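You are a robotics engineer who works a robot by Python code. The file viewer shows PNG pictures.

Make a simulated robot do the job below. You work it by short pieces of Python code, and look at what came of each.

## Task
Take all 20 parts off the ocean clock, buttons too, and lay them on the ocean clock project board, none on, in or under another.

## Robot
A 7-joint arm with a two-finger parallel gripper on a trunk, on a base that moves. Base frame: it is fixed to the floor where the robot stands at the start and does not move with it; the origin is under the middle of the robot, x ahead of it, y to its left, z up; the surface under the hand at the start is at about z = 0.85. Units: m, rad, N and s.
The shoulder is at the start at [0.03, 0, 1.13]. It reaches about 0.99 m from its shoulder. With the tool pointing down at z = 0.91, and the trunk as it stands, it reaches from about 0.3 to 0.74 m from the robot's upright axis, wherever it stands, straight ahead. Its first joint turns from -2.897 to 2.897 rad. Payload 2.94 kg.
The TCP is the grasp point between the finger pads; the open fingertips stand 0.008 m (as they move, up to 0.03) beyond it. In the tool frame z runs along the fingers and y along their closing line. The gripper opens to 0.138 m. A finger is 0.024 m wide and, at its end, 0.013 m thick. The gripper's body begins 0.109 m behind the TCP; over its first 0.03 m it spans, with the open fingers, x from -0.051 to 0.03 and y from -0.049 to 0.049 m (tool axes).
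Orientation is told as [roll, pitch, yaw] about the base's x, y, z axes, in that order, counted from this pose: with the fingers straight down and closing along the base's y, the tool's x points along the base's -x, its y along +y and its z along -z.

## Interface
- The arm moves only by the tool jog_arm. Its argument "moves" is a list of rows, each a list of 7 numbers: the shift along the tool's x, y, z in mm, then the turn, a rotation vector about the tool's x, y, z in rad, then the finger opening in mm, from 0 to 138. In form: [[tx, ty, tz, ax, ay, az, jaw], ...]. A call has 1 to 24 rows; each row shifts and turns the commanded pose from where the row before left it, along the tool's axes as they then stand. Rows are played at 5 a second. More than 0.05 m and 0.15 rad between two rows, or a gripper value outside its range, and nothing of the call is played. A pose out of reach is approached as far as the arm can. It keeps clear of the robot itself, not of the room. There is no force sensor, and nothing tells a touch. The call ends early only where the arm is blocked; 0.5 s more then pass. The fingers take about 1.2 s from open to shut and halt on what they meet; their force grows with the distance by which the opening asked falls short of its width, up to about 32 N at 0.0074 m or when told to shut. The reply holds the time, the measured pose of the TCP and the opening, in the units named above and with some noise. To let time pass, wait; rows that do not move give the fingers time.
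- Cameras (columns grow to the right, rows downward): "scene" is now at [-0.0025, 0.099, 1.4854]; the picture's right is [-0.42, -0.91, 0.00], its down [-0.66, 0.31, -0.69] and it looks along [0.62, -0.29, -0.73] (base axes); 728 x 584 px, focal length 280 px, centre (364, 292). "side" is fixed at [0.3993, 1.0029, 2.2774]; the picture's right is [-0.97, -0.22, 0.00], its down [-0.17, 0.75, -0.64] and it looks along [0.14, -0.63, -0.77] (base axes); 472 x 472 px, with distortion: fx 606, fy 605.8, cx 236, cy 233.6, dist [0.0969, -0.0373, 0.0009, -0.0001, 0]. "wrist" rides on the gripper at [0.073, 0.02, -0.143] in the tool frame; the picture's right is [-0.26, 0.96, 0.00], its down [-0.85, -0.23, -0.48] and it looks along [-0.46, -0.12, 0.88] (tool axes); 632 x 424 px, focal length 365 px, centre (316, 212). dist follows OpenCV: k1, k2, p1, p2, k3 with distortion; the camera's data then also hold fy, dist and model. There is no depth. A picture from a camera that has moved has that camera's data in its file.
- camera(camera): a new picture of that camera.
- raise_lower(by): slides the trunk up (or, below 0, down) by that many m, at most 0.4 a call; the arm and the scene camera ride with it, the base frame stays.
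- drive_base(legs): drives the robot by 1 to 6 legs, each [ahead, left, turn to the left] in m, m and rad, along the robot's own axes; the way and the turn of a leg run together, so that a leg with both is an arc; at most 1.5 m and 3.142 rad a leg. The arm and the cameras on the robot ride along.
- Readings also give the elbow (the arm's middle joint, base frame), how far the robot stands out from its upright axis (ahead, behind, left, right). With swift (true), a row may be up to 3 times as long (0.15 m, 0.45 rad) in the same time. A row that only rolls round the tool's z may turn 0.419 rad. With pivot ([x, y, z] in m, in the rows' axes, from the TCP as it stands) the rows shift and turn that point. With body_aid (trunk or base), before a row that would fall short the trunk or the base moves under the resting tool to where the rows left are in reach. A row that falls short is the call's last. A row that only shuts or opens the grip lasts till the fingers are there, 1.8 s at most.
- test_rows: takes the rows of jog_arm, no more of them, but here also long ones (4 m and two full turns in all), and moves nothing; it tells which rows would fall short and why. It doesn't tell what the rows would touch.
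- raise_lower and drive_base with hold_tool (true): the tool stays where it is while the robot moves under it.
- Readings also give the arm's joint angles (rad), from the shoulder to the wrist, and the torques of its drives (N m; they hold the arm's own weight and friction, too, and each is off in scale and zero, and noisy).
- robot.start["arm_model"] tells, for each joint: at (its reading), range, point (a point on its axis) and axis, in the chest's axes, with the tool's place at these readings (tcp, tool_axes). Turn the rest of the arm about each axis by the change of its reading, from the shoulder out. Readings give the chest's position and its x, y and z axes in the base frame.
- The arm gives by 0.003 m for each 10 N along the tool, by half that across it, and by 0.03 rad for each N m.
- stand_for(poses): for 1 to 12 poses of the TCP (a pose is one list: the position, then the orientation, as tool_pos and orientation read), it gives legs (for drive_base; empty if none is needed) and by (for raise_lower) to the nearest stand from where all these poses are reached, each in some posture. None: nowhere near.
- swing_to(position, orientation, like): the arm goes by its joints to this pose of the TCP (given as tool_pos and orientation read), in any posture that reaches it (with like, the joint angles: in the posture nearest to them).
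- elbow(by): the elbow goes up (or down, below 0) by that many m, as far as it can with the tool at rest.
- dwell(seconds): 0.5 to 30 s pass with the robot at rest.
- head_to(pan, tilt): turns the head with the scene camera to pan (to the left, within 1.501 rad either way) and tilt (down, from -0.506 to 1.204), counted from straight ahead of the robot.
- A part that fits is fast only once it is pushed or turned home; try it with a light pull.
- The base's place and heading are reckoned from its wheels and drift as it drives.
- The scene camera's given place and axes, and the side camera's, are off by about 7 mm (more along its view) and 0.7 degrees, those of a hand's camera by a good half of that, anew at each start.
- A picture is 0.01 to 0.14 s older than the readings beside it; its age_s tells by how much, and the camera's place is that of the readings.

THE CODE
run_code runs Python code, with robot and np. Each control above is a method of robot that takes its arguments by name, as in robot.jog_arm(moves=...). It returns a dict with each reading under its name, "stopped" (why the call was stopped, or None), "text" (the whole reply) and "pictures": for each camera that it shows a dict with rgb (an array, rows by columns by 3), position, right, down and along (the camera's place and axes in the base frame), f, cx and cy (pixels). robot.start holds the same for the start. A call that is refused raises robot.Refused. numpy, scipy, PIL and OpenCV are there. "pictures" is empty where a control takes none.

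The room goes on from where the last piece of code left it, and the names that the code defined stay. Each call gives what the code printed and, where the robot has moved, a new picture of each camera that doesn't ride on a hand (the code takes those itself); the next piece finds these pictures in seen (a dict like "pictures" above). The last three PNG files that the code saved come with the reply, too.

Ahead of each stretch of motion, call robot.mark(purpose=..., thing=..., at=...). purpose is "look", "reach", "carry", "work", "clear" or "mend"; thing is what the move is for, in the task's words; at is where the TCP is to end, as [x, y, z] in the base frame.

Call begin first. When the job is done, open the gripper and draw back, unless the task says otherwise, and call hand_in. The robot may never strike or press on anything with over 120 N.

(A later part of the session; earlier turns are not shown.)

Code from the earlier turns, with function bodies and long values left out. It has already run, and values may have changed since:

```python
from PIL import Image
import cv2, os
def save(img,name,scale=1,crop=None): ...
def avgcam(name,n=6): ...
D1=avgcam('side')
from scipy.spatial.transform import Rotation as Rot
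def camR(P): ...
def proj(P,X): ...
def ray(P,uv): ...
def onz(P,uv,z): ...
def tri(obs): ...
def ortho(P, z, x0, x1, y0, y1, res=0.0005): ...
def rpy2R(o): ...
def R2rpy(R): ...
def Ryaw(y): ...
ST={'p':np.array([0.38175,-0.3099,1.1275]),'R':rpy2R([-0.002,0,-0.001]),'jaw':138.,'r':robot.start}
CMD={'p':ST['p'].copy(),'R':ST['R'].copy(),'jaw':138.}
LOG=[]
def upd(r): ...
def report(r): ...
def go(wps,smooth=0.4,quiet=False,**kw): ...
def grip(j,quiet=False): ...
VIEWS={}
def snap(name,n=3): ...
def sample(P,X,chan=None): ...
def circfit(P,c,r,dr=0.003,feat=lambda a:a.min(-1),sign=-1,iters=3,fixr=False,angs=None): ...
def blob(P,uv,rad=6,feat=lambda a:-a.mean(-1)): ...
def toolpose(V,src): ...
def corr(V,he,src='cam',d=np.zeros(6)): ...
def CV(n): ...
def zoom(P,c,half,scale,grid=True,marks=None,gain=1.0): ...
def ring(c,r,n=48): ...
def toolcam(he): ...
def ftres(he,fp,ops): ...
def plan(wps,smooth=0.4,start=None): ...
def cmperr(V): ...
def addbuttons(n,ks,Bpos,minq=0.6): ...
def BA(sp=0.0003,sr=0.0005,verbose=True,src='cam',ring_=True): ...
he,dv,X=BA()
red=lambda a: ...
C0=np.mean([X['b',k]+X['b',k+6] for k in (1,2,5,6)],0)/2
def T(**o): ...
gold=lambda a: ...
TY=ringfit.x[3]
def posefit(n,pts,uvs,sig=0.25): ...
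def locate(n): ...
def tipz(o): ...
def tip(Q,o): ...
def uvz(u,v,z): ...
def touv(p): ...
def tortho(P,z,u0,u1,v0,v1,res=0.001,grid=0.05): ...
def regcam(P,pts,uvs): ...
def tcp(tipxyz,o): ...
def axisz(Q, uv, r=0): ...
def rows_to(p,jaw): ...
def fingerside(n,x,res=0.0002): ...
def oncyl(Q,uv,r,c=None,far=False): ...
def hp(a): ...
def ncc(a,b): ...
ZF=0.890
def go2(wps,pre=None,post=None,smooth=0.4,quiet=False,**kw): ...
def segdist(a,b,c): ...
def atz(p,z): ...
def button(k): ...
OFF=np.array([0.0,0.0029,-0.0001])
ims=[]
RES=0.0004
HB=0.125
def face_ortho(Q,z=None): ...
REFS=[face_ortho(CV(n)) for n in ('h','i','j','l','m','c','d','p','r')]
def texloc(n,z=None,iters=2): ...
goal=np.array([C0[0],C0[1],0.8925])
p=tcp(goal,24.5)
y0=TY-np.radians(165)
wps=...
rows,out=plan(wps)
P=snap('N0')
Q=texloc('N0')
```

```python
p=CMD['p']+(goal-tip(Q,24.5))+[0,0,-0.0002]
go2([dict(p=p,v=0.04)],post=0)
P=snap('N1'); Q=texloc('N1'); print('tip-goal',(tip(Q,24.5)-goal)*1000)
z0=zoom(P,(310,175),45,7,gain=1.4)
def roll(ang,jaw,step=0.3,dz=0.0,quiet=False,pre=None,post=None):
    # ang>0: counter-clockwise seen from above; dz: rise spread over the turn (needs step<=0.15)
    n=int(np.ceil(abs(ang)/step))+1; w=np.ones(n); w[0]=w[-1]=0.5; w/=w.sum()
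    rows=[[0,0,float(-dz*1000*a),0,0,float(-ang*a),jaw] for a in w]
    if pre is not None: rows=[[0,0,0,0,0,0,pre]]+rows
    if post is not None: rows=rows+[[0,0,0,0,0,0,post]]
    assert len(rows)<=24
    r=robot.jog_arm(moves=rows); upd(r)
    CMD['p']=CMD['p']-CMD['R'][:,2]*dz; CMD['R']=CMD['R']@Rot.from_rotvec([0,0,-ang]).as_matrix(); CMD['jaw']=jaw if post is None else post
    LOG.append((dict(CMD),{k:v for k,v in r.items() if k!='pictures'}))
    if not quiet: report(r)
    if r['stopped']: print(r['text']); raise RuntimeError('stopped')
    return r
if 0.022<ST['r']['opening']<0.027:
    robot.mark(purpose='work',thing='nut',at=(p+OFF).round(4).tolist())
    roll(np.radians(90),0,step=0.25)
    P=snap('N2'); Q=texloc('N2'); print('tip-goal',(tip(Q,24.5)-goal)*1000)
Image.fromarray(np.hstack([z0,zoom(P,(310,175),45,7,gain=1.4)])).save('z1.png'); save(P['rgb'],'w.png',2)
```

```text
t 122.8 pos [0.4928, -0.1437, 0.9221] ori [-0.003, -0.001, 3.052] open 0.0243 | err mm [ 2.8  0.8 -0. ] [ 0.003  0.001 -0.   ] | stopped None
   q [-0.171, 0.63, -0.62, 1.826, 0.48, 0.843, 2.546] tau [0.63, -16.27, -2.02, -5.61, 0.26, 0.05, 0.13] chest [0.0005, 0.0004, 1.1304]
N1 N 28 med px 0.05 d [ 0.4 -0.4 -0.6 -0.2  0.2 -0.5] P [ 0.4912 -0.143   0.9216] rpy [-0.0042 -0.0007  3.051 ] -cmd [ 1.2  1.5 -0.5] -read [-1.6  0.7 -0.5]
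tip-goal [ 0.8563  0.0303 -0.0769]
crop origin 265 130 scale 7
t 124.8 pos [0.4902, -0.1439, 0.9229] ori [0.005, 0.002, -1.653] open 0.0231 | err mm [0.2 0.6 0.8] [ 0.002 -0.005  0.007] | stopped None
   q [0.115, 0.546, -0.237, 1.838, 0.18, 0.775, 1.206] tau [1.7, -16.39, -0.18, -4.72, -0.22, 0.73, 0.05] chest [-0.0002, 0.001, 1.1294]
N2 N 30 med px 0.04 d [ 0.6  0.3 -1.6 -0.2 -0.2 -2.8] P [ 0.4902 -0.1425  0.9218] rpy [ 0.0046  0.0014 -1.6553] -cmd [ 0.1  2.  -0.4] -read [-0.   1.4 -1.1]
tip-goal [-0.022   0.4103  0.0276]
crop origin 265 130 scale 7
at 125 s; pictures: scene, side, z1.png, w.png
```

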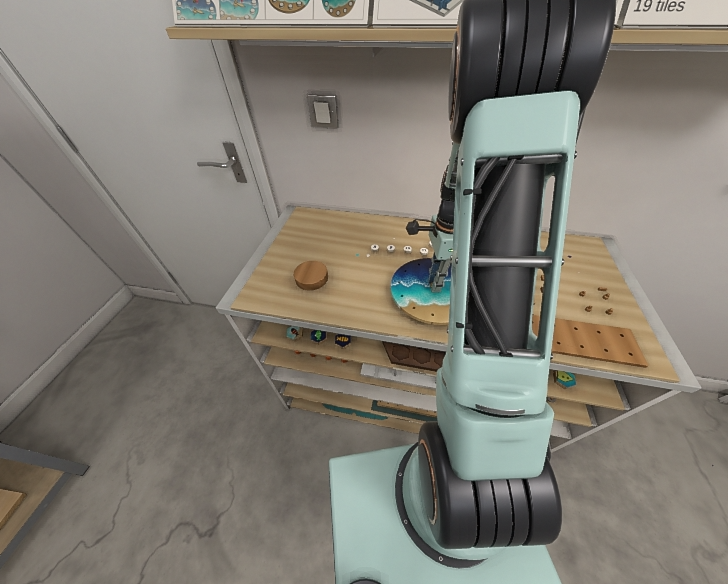

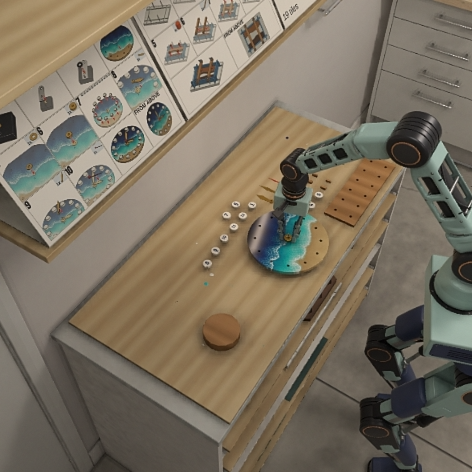

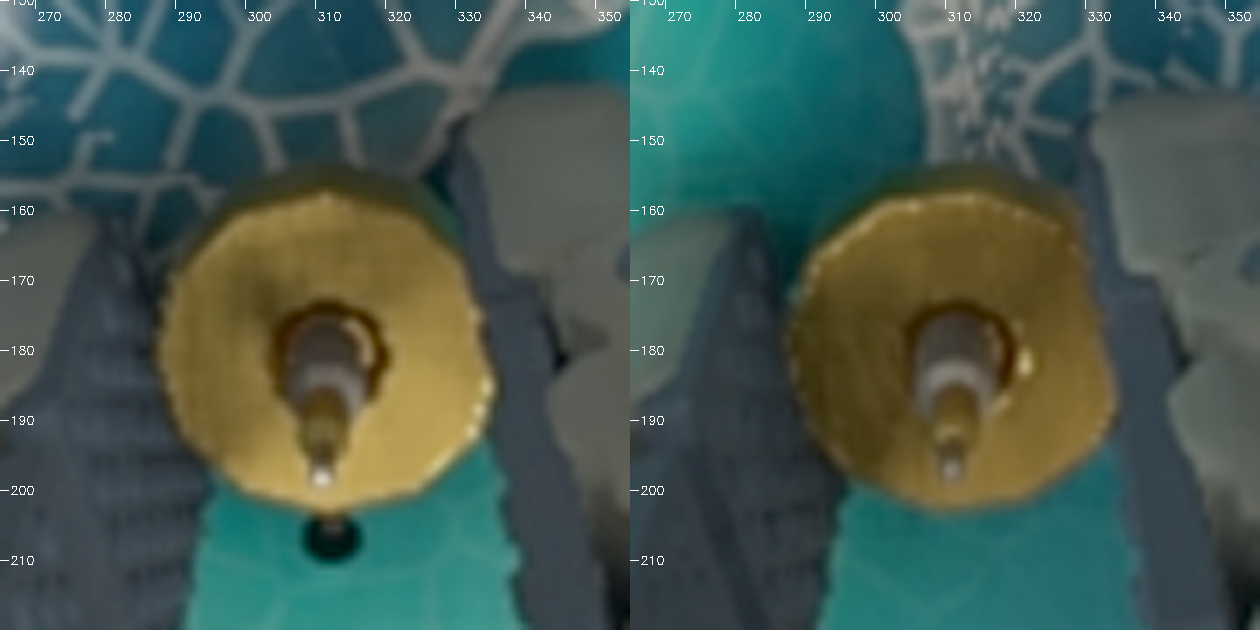

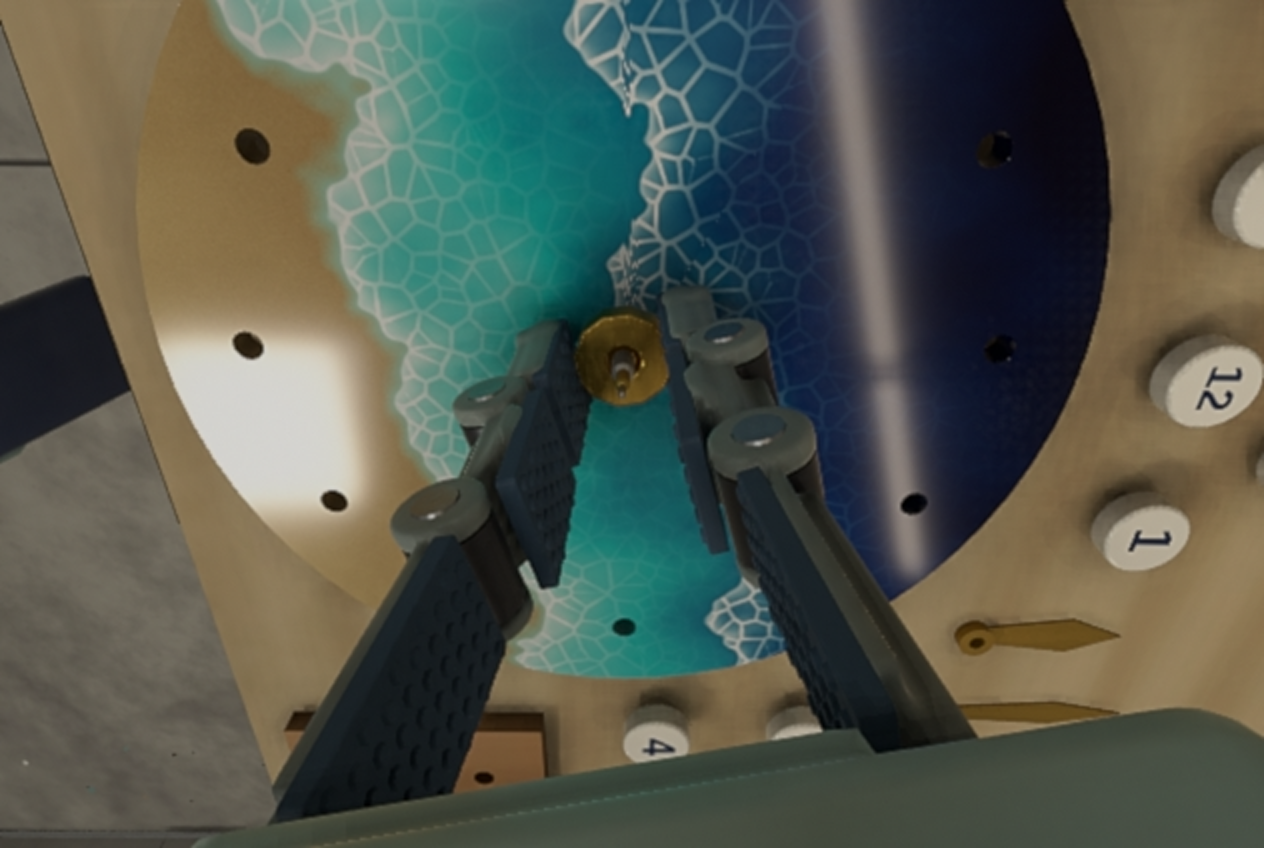

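```python
def nutz(Q):
    # height of the nut's top from the place of its rim in the picture
    best=[]
    for z in np.arange(0.897,0.912,0.001):
        f=circfit(Q,[C0[0],C0[1],z],0.0123,dr=0.0018,feat=lambda a:a[...,0]-a[...,2]*0.5)
        if f: best.append((round(float(np.linalg.norm((f[0]-C0)[:2]))*1000,2),round(float(z),4),round(float(f[2]),2)))
    return sorted(best)[:2]
print(nutz(CV('N1')),nutz(CV('N2')))
n=9; ang=np.radians(120); w=np.ones(n); w[0]=w[-1]=0.5; w/=w.sum()
rows=[[0,0,-2,0,0,-0.1,0]]+[[0,0,0,0,0,float(-(ang-0.1)*a),0] for a in w]
r=robot.jog_arm(moves=rows); upd(r); CMD['p']=CMD['p']-CMD['R'][:,2]*0.002; CMD['R']=CMD['R']@Rot.from_rotvec([0,0,-ang]).as_matrix(); report(r)
P=snap('N3'); Q=texloc('N3'); print('tip-goal',(tip(Q,24.5)-goal)*1000, nutz(Q))
Image.fromarray(np.hstack([zoom(VIEWS['N2'],(310,175),45,7,gain=1.4),zoom(P,(310,175),45,7,gain=1.4)])).save('z1.png'); save(P['rgb'],'w.png',2)
```

```text
[(0.19, 0.899, 0.86), (0.26, 0.898, 0.88)] [(0.06, 0.899, 0.83), (0.4, 0.9, 0.85)]
t 127.1 pos [0.4899, -0.1434, 0.922] ori [0.0, 0.002, 0.439] open 0.0231 | err mm [-0.1  1.1 -2.1] [-0.001  0.002  0.005] | stopped None
   q [0.485, 0.55, 0.236, 1.827, -0.178, 0.785, -0.597] tau [0.86, -18.27, 2.66, -7.19, 0.19, -0.14, 0.12] chest [-0.0002, 0.0011, 1.1295]
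N3 N 35 med px 0.04 d [ -2.6  -0.8  -1.3   1.2   0.5 -10.7] P [ 0.49   -0.1435  0.9222] rpy [-0.0014  0.0026  0.4278] -cmd [-0.1  1.  -1.9] -read [ 0.1 -0.1  0.2]
tip-goal [-0.4103 -0.6753  0.4683] [(0.33, 0.911, 0.18), (0.34, 0.899, 0.85)]
crop origin 265 130 scale 7
crop origin 265 130 scale 7
at 127 s; pictures: scene, side, z1.png, w.png
```

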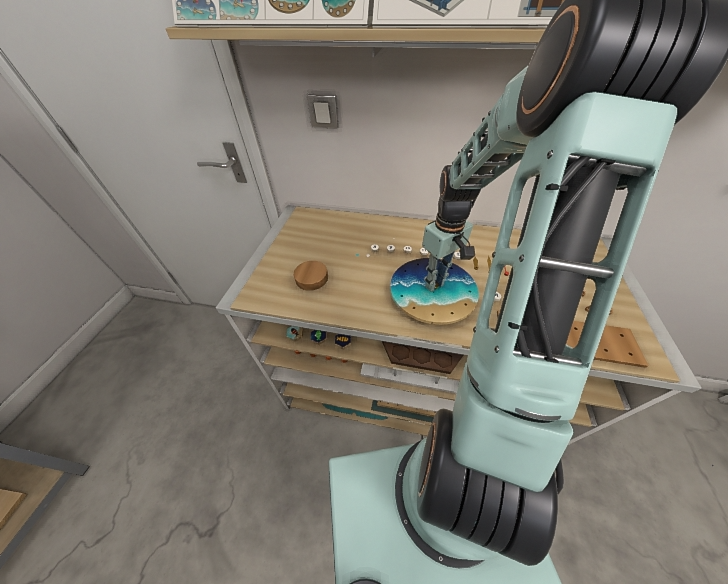

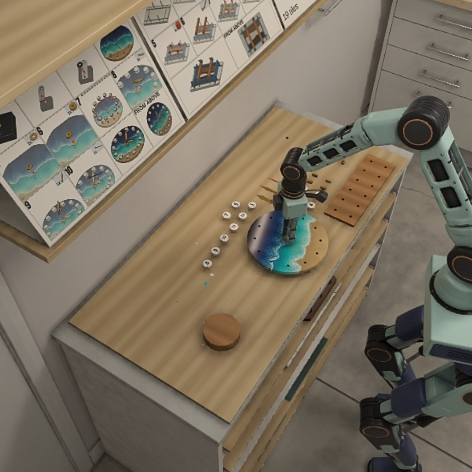

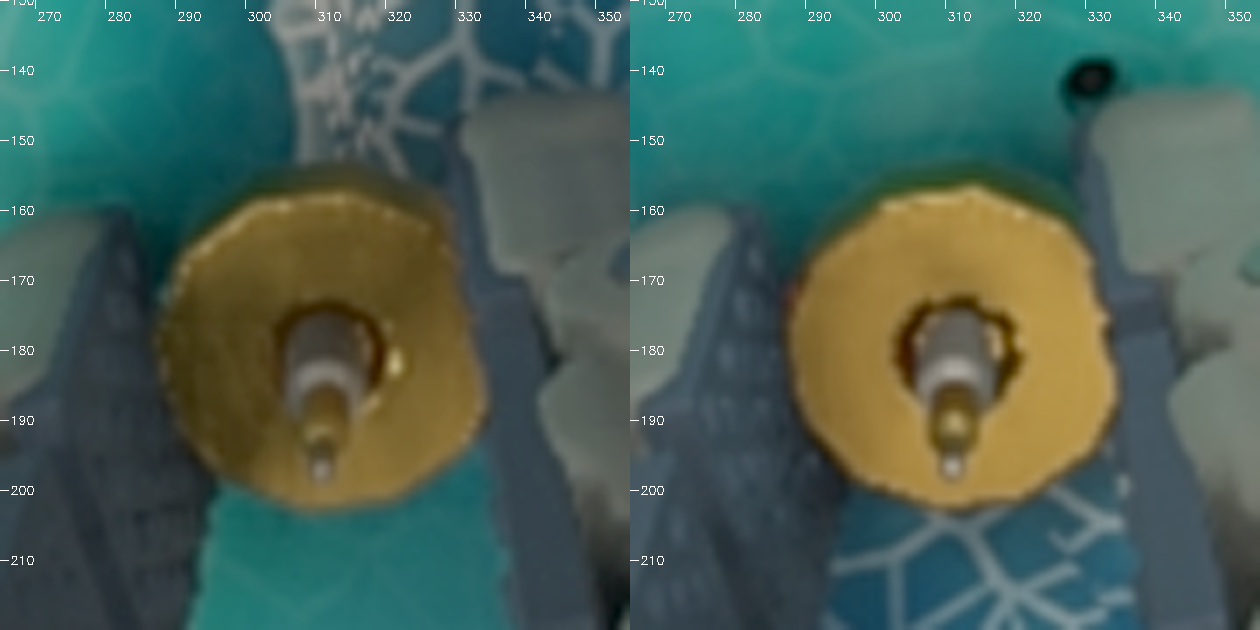

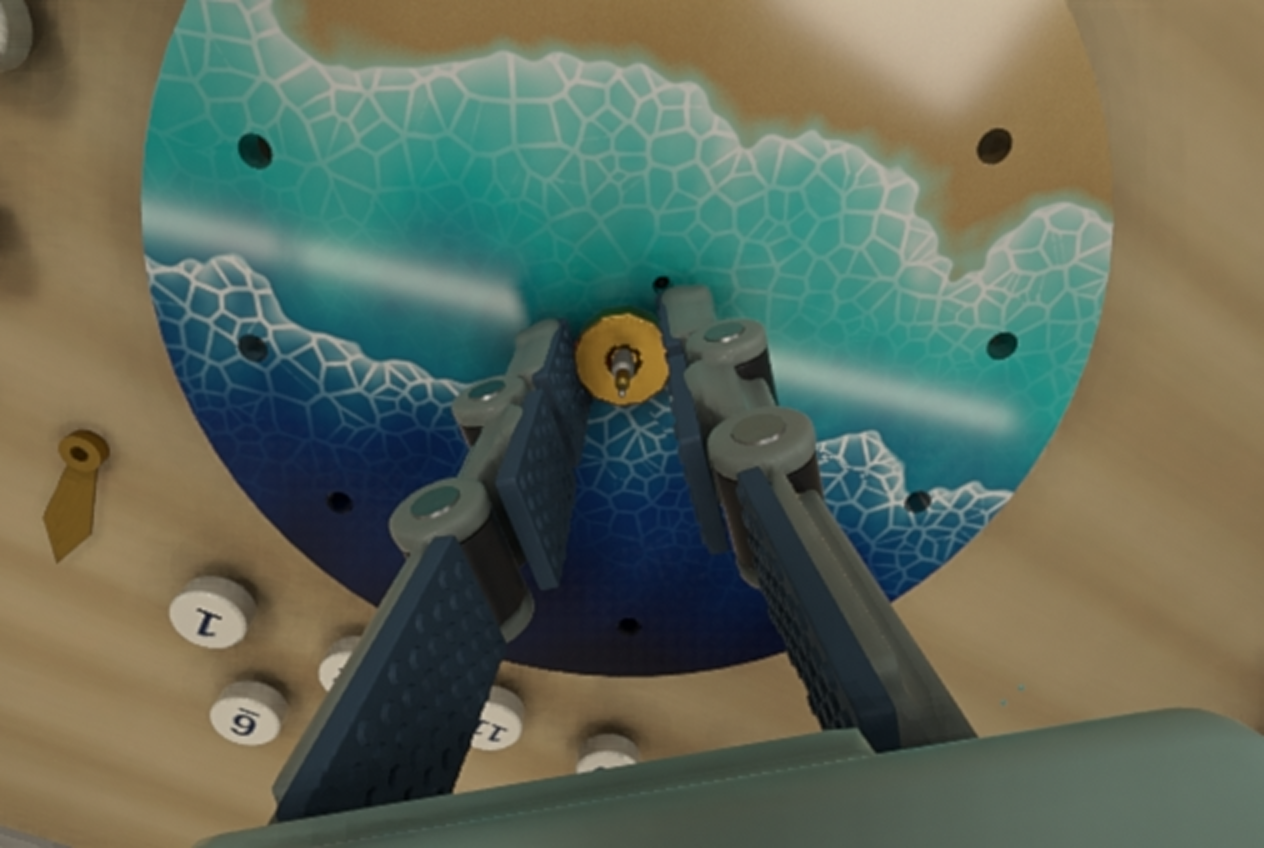

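```python
roll(np.radians(120),0,step=0.3)
P=snap('N4'); Q=texloc('N4'); print('tip-goal',(tip(Q,24.5)-goal)*1000, nutz(Q))
Image.fromarray(np.hstack([zoom(VIEWS['N3'],(310,175),45,7,gain=1.4),zoom(P,(310,175),45,7,gain=1.4)])).save('z1.png'); print(ST['r']['text'])
```

```text
t 129.2 pos [0.49, -0.1435, 0.9223] ori [-0.002, 0.0, 2.534] open 0.0231 | err mm [-0.   1.  -1.8] [ 0.002 -0.001  0.005] | stopped None
   q [0.867, 0.667, 0.744, 1.831, -0.576, 0.873, -2.381] tau [1.05, -15.32, 6.12, -5.36, 0.34, 0.01, 0.08] chest [-0.0003, -0.0008, 1.1297]
N4 N 33 med px 0.04 d [ 1.  -2.7  0.3 -0.1  0.1 -5.6] P [ 0.4911 -0.1438  0.9225] rpy [-0.0013  0.0018  2.5292] -cmd [ 1.1  0.7 -1.6] -read [ 1.1 -0.3  0.2]
tip-goal [ 0.873  -0.9001  0.7571] [(0.17, 0.898, 0.89), (0.34, 0.897, 0.89)]
crop origin 265 130 scale 7
crop origin 265 130 scale 7
clock: 129.2
tool_pos: [0.49, -0.1435, 0.9223]
orientation: [-0.002, 0.0, 2.534]
opening: 0.0231
joint angles: [0.867, 0.667, 0.744, 1.831, -0.576, 0.873, -2.381]
joint torques: [1.05, -15.32, 6.12, -5.36, 0.34, 0.01, 0.08]
elbow: [0.2025, -0.1667, 1.3997]
joints allow a turn about the tool's z of: [6.283, -1.047]
trunk travel left (down, up): [-0.35, 0.104]
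robot x, y, heading: [-0.0046, 0.0004, 0.001]
stands out: [0.561, 0.283, 0.283, 0.283]
chest position: [-0.0003, -0.0008, 1.1297]
chest axes: [[1.0, 0.0, -0.0001], [0.0, 1.0, -0.0001], [0.0001, 0.0001, 1.0]]
head pan, tilt: [-0.148, 0.85]
at 129 s; pictures: scene, side, z1.png
```

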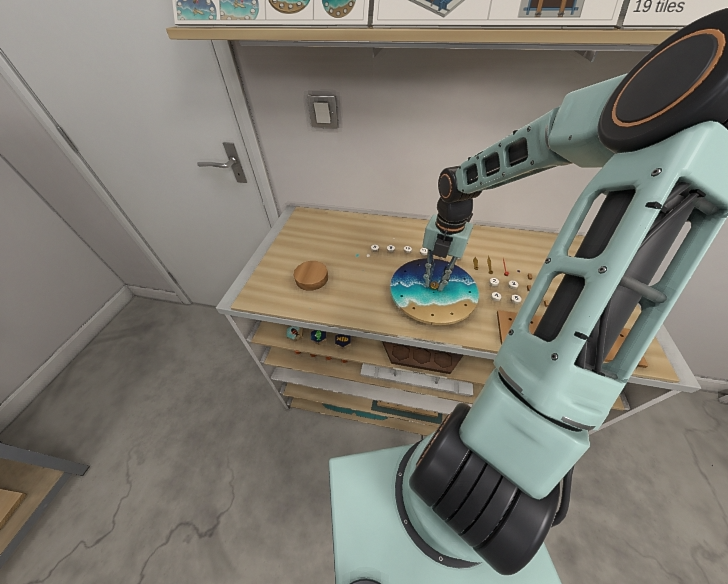

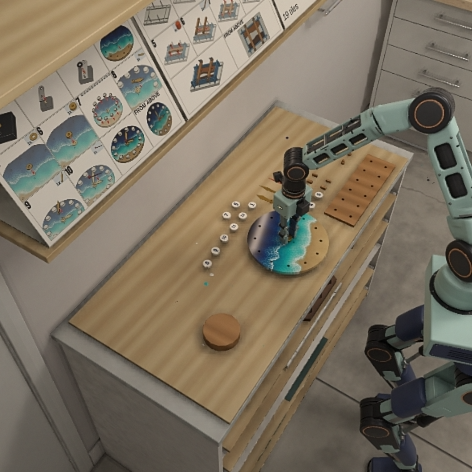

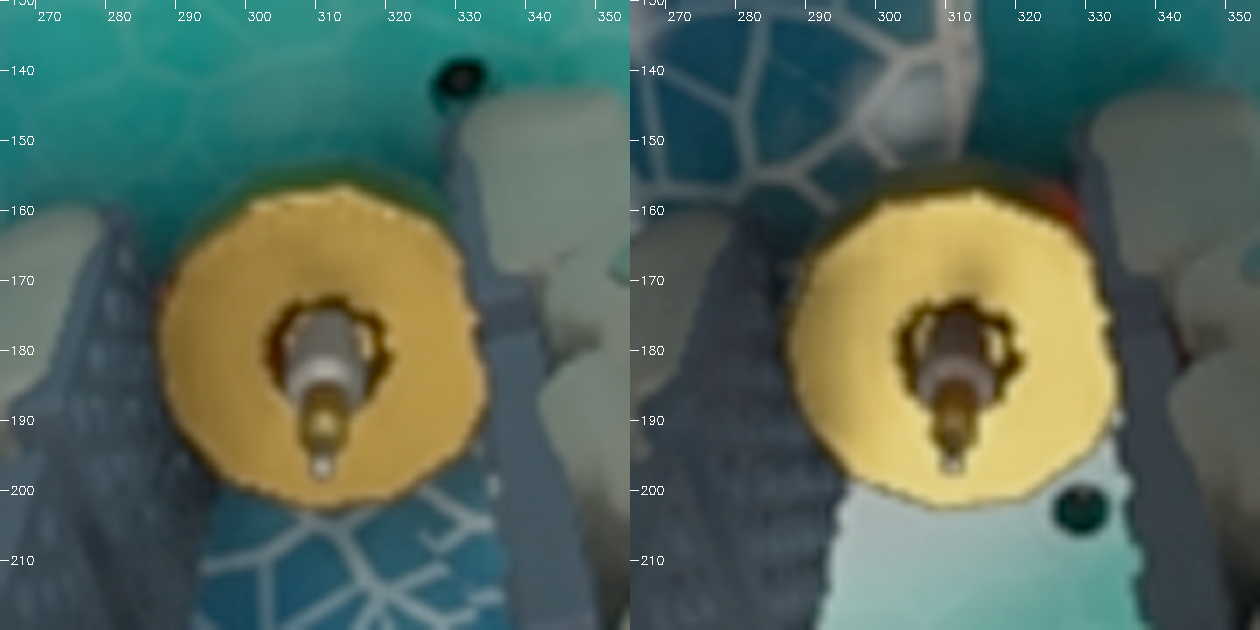

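```python
def turnrows(ang,dz,jaw,step=0.38):
    s=np.sign(ang); a0=0.13*s; rest=ang-a0
    n=int(np.ceil(abs(rest)/step))+1; w=np.ones(n); w[0]=0.7; w[-1]=0.4; w/=w.sum()
    return [[0,0,-dz*1000,0,0,float(-a0),jaw]]+[[0,0,0,0,0,float(-rest*a),jaw] for a in w]
def play(rows,quiet=False):
    r=robot.jog_arm(moves=rows); upd(r)
    for row in rows:
        CMD['p']=CMD['p']+CMD['R']@np.array(row[:3])/1000; CMD['R']=CMD['R']@Rot.from_rotvec(row[3:6]).as_matrix(); CMD['jaw']=row[6]
    LOG.append((dict(CMD),{k:v for k,v in r.items() if k!='pictures'}))
    if not quiet: report(r)
    if r['stopped']: print(r['text']); raise RuntimeError('stopped')
    return r
NS=[1]
def stroke():
    NS[0]+=1; A=np.radians(330)
    robot.mark(purpose='work',thing='nut',at=(CMD['p']+OFF).round(4).tolist())
    play([[0,0,0,0,0,0,35]]+turnrows(-A,-0.0014,35)+[[0,0,0,0,0,0,0]])
    P=snap('Na%d'%NS[0],1); Q=texloc('Na%d'%NS[0]); e0=(tip(Q,24.5)-goal)*1000; print('  gripped: tip-goal',e0)
    z0=zoom(P,(310,175),45,7,gain=1.4)
    if not 0.022<ST['r']['opening']<0.027: raise RuntimeError('grip')
    play(turnrows(A,0.0024,0))
    P=snap('Nb%d'%NS[0],1); Q=texloc('Nb%d'%NS[0]); e1=(tip(Q,24.5)-goal)*1000; print('  turned: tip-goal',e1,'rise',e1[2]-e0[2])
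    return np.hstack([z0,zoom(P,(310,175),45,7,gain=1.4)]),e1[2]-e0[2]
im,rise=stroke(); Image.fromarray(im).save('z1.png')
```

```text
t 134.1 pos [0.4894, -0.1434, 0.9216] ori [0.0, 0.0, 3.057] open 0.025 | err mm [-0.6  1.1 -1.1] [0.    0.    0.005] | stopped None
   q [-0.178, 0.627, -0.625, 1.829, 0.476, 0.843, 2.548] tau [1.61, -16.04, -2.62, -5.64, 0.01, -0.09, 0.06] chest [-0.0004, -0.0009, 1.1296]
Na2 N 28 med px 0.05 d [ 0.4 -0.4 -0.  -0.5  0.2 -7.2] P [ 0.4905 -0.1437  0.9218] rpy [ 0.0005 -0.0023  3.0479] -cmd [ 0.5  0.8 -1. ] -read [ 1.1 -0.3  0.2]
  gripped: tip-goal [ 0.1531 -0.8311  0.0339]
crop origin 265 130 scale 7
t 137.9 pos [0.4927, -0.1437, 0.9233] ori [0.004, -0.003, 2.529] open 0.025 | err mm [ 2.7  0.8 -1.8] [-0.002  0.005  0.   ] | stopped None
   q [0.857, 0.663, 0.735, 1.827, -0.569, 0.878, -2.379] tau [0.46, -17.34, 6.5, -6.34, 0.3, -0.3, 0.13] chest [-0.0001, -0.001, 1.1298]
Nb2 N 35 med px 0.05 d [ -0.1  -1.9  -0.9   0.1  -0.3 -34.1] P [ 0.4906 -0.1435  0.9231] rpy [ 0.0034 -0.0021  2.4982] -cmd [ 0.6  1.  -2. ] -read [-2.1  0.2 -0.2]
  turned: tip-goal [ 0.2199 -0.6485  1.372 ] rise 1.338037480174914
crop origin 265 130 scale 7
at 138 s; pictures: scene, side, z1.png
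```

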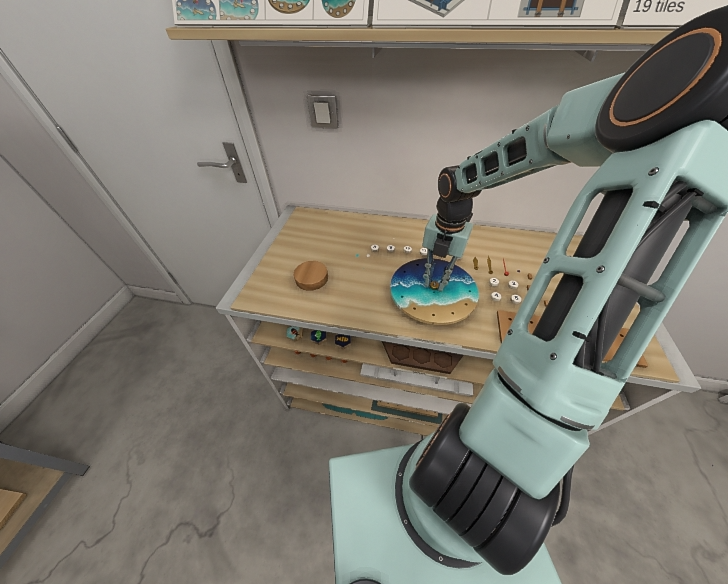

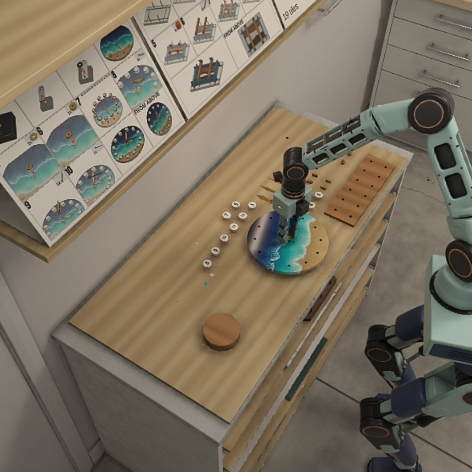

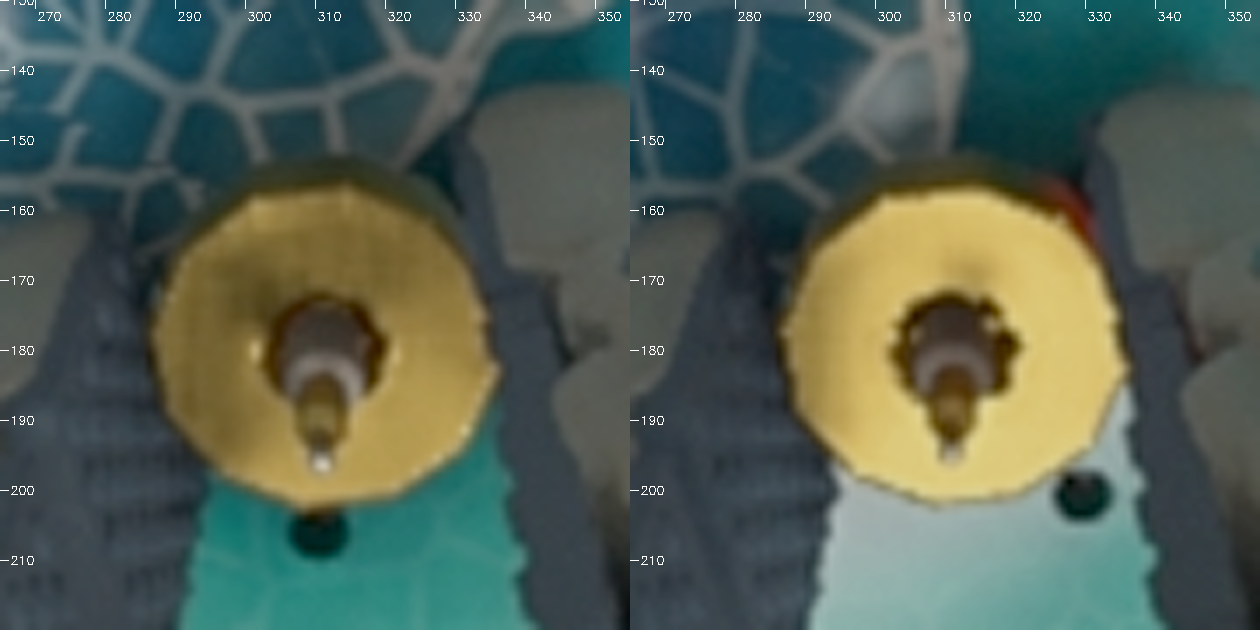

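```python
z_before=ST['p'][2]
play([[0,0,-1.2,0,0,0,0],[0,0,-1.2,0,0,0,0]])
P=snap('Nc2',2); Q=texloc('Nc2'); e1=(tip(Q,24.5)-goal)*1000; print('tip-goal',e1,'read rise',(ST['p'][2]-z_before)*1000)
save(P['rgb'],'w.png',2)
Image.fromarray(np.hstack([tortho(CV(n),ZF,-0.028,-0.008,-0.01,0.01,0.00005,0) for n in ('h','N1','N4','Nc2')])).save('z1.png')
```

```text
t 138.4 pos [0.4913, -0.1441, 0.9253] ori [0.002, -0.003, 2.527] open 0.025 | err mm [ 1.3  0.4 -2.2] [ 0.     0.004 -0.002] | stopped None
   q [0.86, 0.661, 0.737, 1.826, -0.564, 0.88, -2.382] tau [0.78, -18.14, 6.53, -6.52, 0.16, -0.15, 0.13] chest [-0.0002, -0.001, 1.1297]
Nc2 N 36 med px 0.06 d [  0.2  -1.4  -1.5  -0.8  -0.3 -28.6] P [ 0.4906 -0.1435  0.9231] rpy [ 0.0014 -0.0024  2.4979] -cmd [ 0.6  0.9 -4.4] -read [-0.7  0.6 -2.2]
tip-goal [ 0.1892 -0.6564  1.3609] read rise 2.0000000000000018
at 138 s; pictures: scene, side, w.png, z1.png
```

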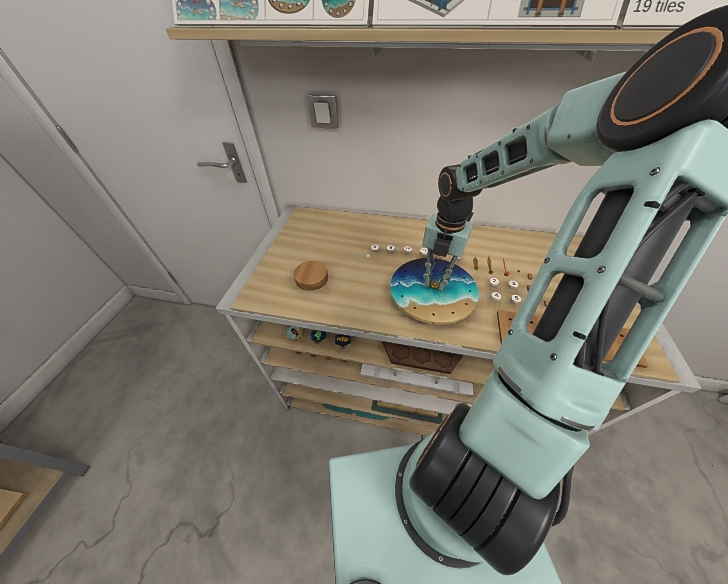

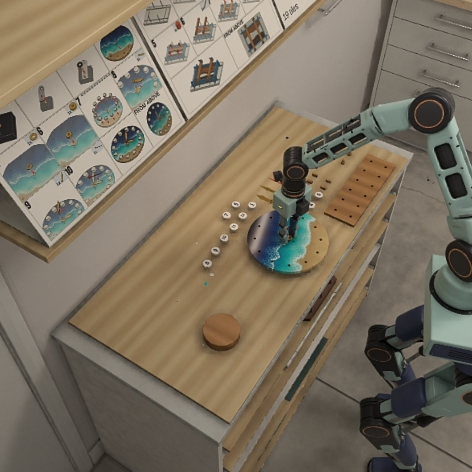

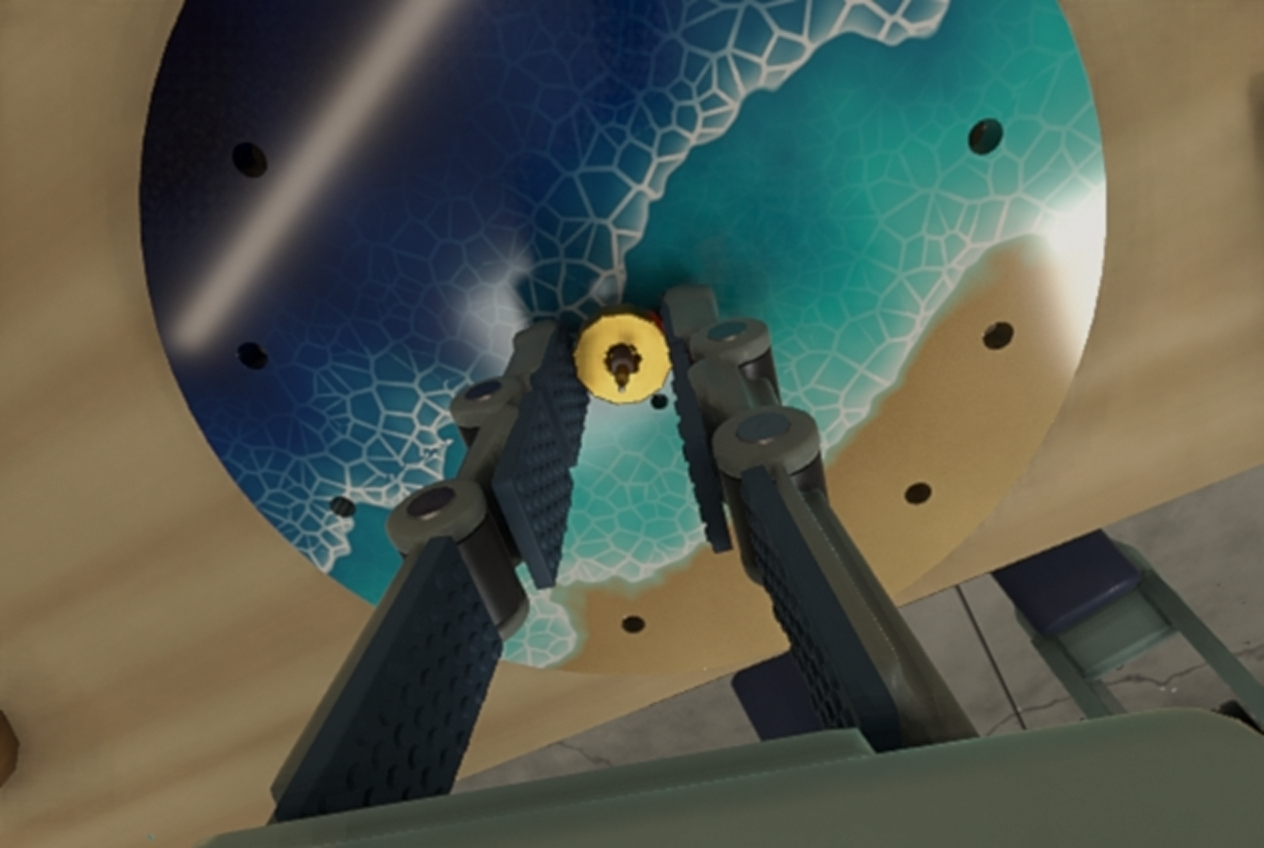

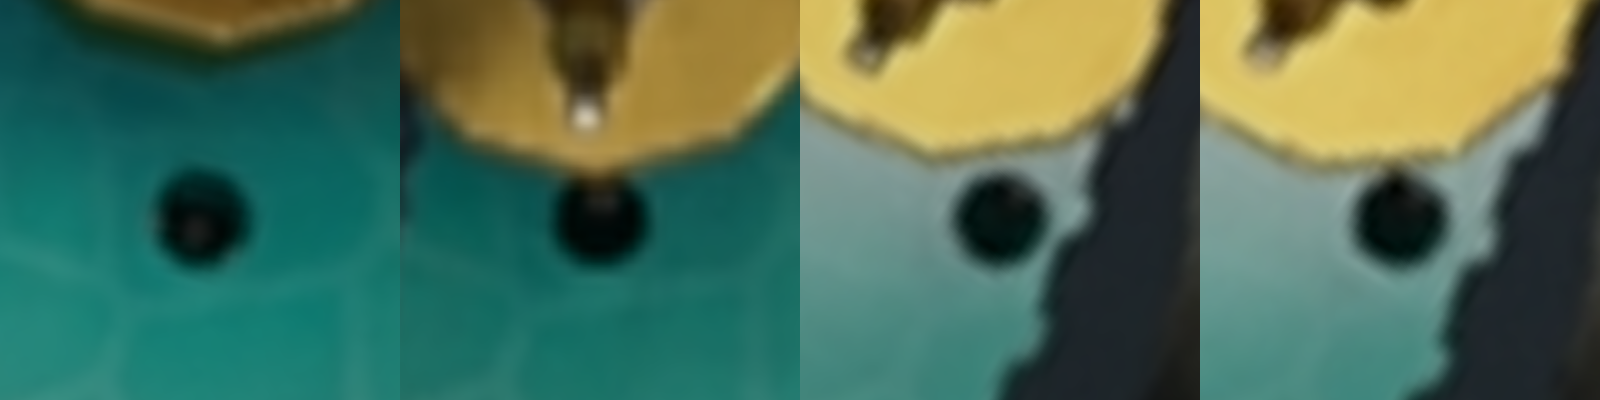

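```python
def shift(a,b,box):
    A=hp(a)[box[1]:box[3],box[0]:box[2]]; B=hp(b)[box[1]-5:box[3]+5,box[0]-5:box[2]+5]
    m=cv2.matchTemplate(B,A,cv2.TM_CCOEFF_NORMED); y,x=np.unravel_index(m.argmax(),m.shape)
    if min(x,y)<1 or max(x,y)>9: return x-5,y-5,float(m.max())
    dx=0.5*(m[y,x-1]-m[y,x+1])/(m[y,x-1]-2*m[y,x]+m[y,x+1]); dy=0.5*(m[y-1,x]-m[y+1,x])/(m[y-1,x]-2*m[y,x]+m[y+1,x])
    return round(float(x+dx-5),2),round(float(y+dy-5),2),round(float(m.max()),2)
for n1,n2 in (('Nb2','Nc2'),('N4','Nb2')):
    a,b=VIEWS[n1]['rgb'],VIEWS[n2]['rgb']
    print(n1,n2,'board edge',shift(a,b,(560,225,625,265)),shift(a,b,(270,345,340,375)),'puck',shift(a,b,(5,350,25,400)),'face',shift(a,b,(150,200,220,270)),shift(a,b,(420,20,500,90)))
Image.fromarray(np.vstack([np.hstack([VIEWS['N4']['rgb'],VIEWS['Nb2']['rgb']]),np.hstack([VIEWS['Nc2']['rgb'],np.clip(np.abs(VIEWS['Nc2']['rgb'].astype(int)-VIEWS['Nb2']['rgb'])*5,0,255).astype(np.uint8)])])).save('z1.png')
for n in ('N4','Nb2','Nc2'): print(n,toolpose(VIEWS[n],'cam')[0],VIEWS[n]['tp'])
```

```text
Nb2 Nc2 board edge (0.17, -1.95, 0.96) (0.79, -1.93, 0.97) puck (2.8, -1.76, 0.95) face (-0.01, -0.01, 1.0) (-0.35, -0.17, 0.98)
N4 Nb2 board edge (-0.54, -2.77, 0.98) (0.48, -0.8, 0.98) puck (1.14, 1.32, 0.96) face (1.76, 1.79, 0.81) (np.int64(-4), np.int64(-5), 0.728920578956604)
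N4 [ 0.4901 -0.1411  0.9222] [ 0.49   -0.1435  0.9223]
Nb2 [ 0.4908 -0.1416  0.924 ] [ 0.4927 -0.1437  0.9233]
Nc2 [ 0.4904 -0.1421  0.9246] [ 0.4913 -0.1441  0.9253]
at 138 s; pictures: z1.png
```

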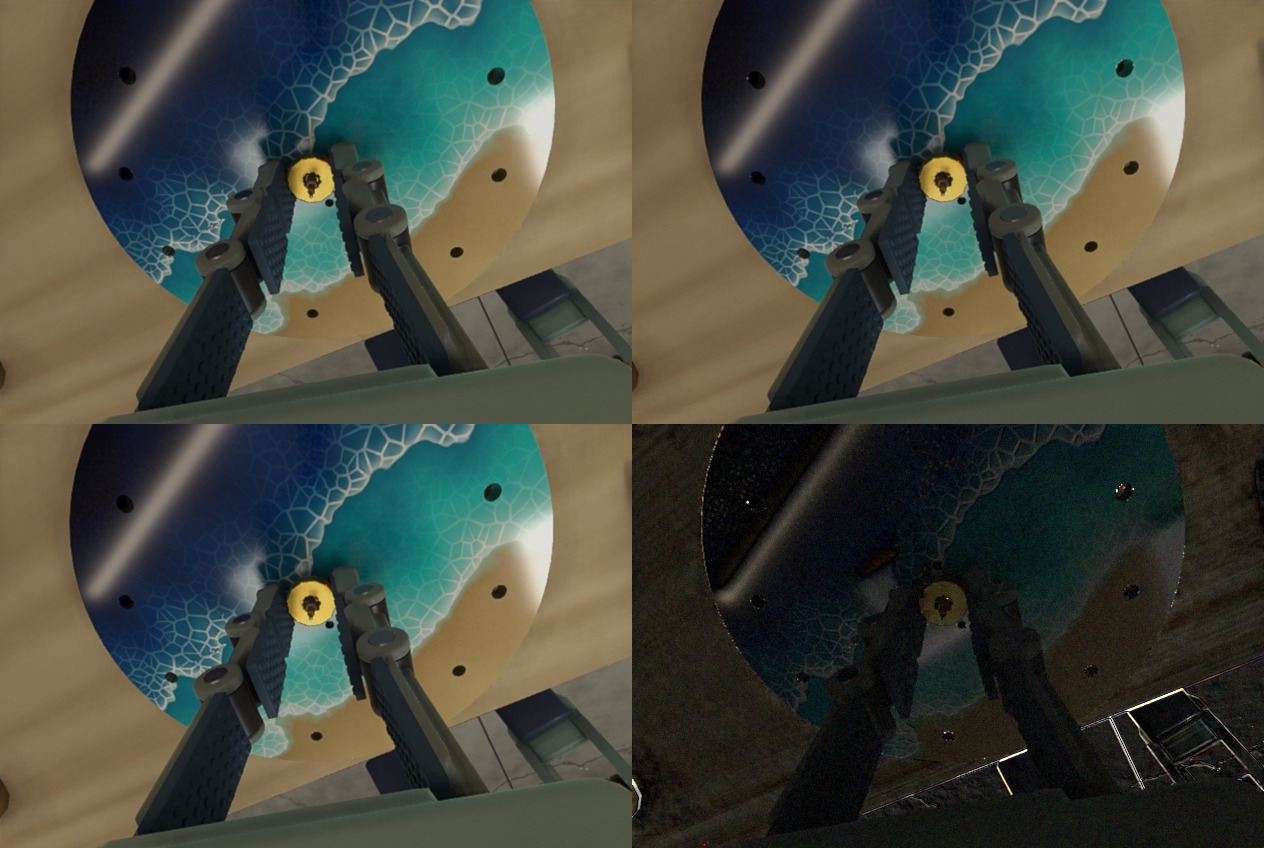

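```python
def turnrows(ang,dz0,dz1,jaw,step=0.38):
    s=np.sign(ang); a0=0.14*s; rest=ang-2*a0
    n=int(np.ceil(abs(rest)/step)); 
    return [[0,0,-dz0*1000,0,0,float(-a0),jaw]]+[[0,0,0,0,0,float(-rest/n),jaw]]*n+[[0,0,-dz1*1000,0,0,float(-a0),jaw]]
def stroke(first=None,down=0.0015):
    NS[0]+=1; A=np.radians(330)
    robot.mark(purpose='work',thing='nut',at=(CMD['p']+OFF).round(4).tolist())
    play((first or [])+[[0,0,0,0,0,0,35]]+turnrows(-A,-down,0,35)+[[0,0,0,0,0,0,0]])
    P=snap('Na%d'%NS[0],1); Q=texloc('Na%d'%NS[0]); e0=(tip(Q,24.5)-goal)*1000; print('  gripped: tip-goal',e0)
    z0=zoom(P,(310,175),45,7,gain=1.4)
    if not 0.022<ST['r']['opening']<0.027: raise RuntimeError('grip')
    play(turnrows(A,0.0005,0.002,0))
    P=snap('Nb%d'%NS[0],1); Q=texloc('Nb%d'%NS[0]); e1=(tip(Q,24.5)-goal)*1000; print('  turned: tip-goal',e1,'rise',e1[2]-e0[2])
    return np.hstack([z0,zoom(P,(310,175),45,7,gain=1.4)]),e1[2]-e0[2]
im,rise=stroke(first=[[0,0,1.6,0,0,0,0],[0,0,1.4,0,0,0,0]],down=0); Image.fromarray(im).save('z1.png')
```

```text
t 143.7 pos [0.4907, -0.1435, 0.9241] ori [-0.003, -0.002, 3.052] open 0.025 | err mm [ 0.7  1.  -0.4] [ 0.003  0.002 -0.   ] | stopped None
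   q [-0.175, 0.621, -0.625, 1.829, 0.476, 0.846, 2.546] tau [1.44, -16.34, -2.32, -5.52, 0.07, -0.01, 0.06] chest [-0.0004, -0.0009, 1.1292]
Na3 N 27 med px 0.04 d [  1.9  -0.5  -0.9  -0.2   0.1 -27.8] P [ 0.4901 -0.1436  0.9239] rpy [-0.0026  0.0005  3.0243] -cmd [ 0.   0.8 -0.7] -read [-0.6 -0.1 -0.2]
  gripped: tip-goal [-0.2339 -0.6758  2.1518]
crop origin 265 130 scale 7
t 147.5 pos [0.4901, -0.1441, 0.9261] ori [0.001, -0.006, 2.534] open 0.025 | err mm [ 0.1  0.4 -0.9] [0.003 0.005 0.005] | stopped None
   q [0.866, 0.665, 0.745, 1.822, -0.569, 0.887, -2.386] tau [1.49, -16.44, 6.47, -6.81, 0.01, -0.38, 0.07] chest [-0.0004, -0.0009, 1.1298]
Nb3 N 34 med px 0.04 d [  0.3  -2.3  -0.5  -0.    0.  -29.5] P [ 0.4905 -0.1433  0.9253] rpy [ 0.0006 -0.0047  2.5065] -cmd [ 0.5  1.1 -1.7] -read [ 0.4  0.8 -0.8]
  turned: tip-goal [ 0.0897 -0.3951  3.5858] rise 1.4340216133444939
crop origin 265 130 scale 7
at 147 s; pictures: scene, side, z1.png
```

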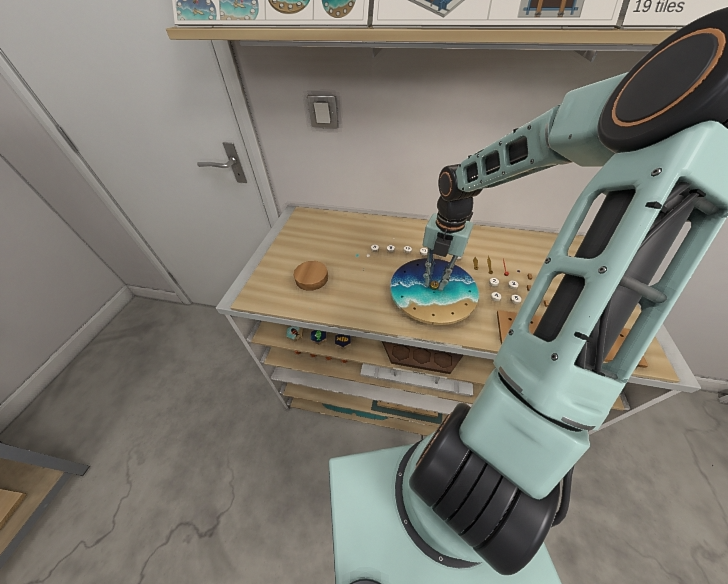

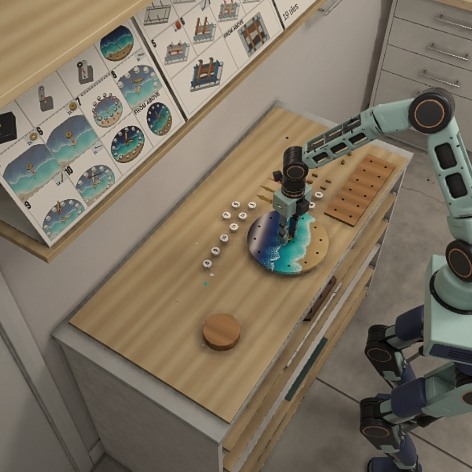

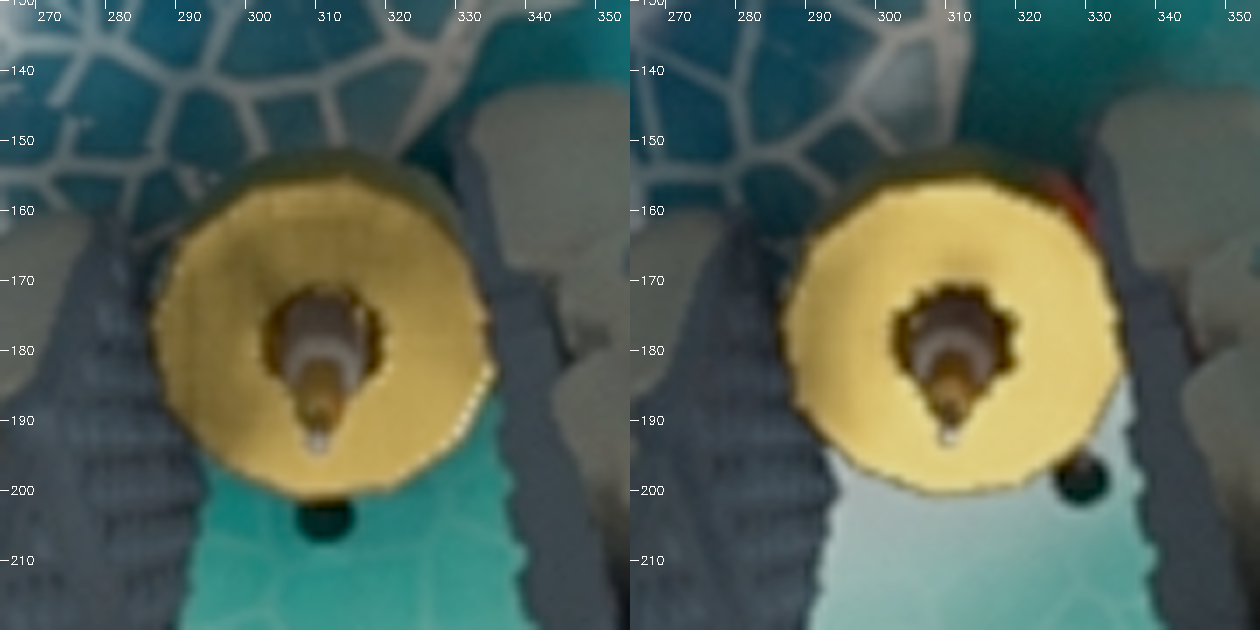

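```python
im,rise=stroke(down=0.0013); Image.fromarray(im).save('z1.png')
```

```text
t 152.4 pos [0.4898, -0.1436, 0.9262] ori [-0.006, -0.005, 3.05] open 0.0232 | err mm [-0.2  0.9  0.5] [ 0.006  0.004 -0.002] | stopped None
   q [-0.169, 0.62, -0.616, 1.824, 0.468, 0.85, 2.559] tau [0.75, -16.23, -1.64, -5.61, 0.23, 0.04, 0.1] chest [-0.0004, -0.001, 1.1301]
Na4 N 28 med px 0.04 d [  0.4  -0.2  -0.5  -0.3  -0.  -26.8] P [ 0.4902 -0.1429  0.9254] rpy [-0.0038 -0.0041  3.0234] -cmd [ 0.2  1.6 -0.3] -read [ 0.4  0.7 -0.8]
  gripped: tip-goal [-0.1776  0.093   3.6739]
crop origin 265 130 scale 7
t 156.2 pos [0.4913, -0.1439, 0.928] ori [0.002, 0.0, 2.53] open 0.0232 | err mm [ 1.3  0.6 -0.2] [-0.002  0.001  0.001] | stopped None
   q [0.855, 0.649, 0.728, 1.827, -0.552, 0.88, -2.395] tau [1.45, -16.39, 5.42, -5.6, 0.14, 0.06, 0.09] chest [-0.0004, -0.001, 1.1293]
Nb4 N 32 med px 0.05 d [ -0.4  -2.9  -0.2  -0.2   0.3 -28.4] P [ 0.4904 -0.1438  0.9272] rpy [0.0007 0.0015 2.5038] -cmd [ 0.4  0.7 -1. ] -read [-0.9  0.1 -0.8]
  turned: tip-goal [ 0.1412 -0.9701  5.5163] rise 1.8424386999210673
crop origin 265 130 scale 7
at 156 s; pictures: scene, side, z1.png
```

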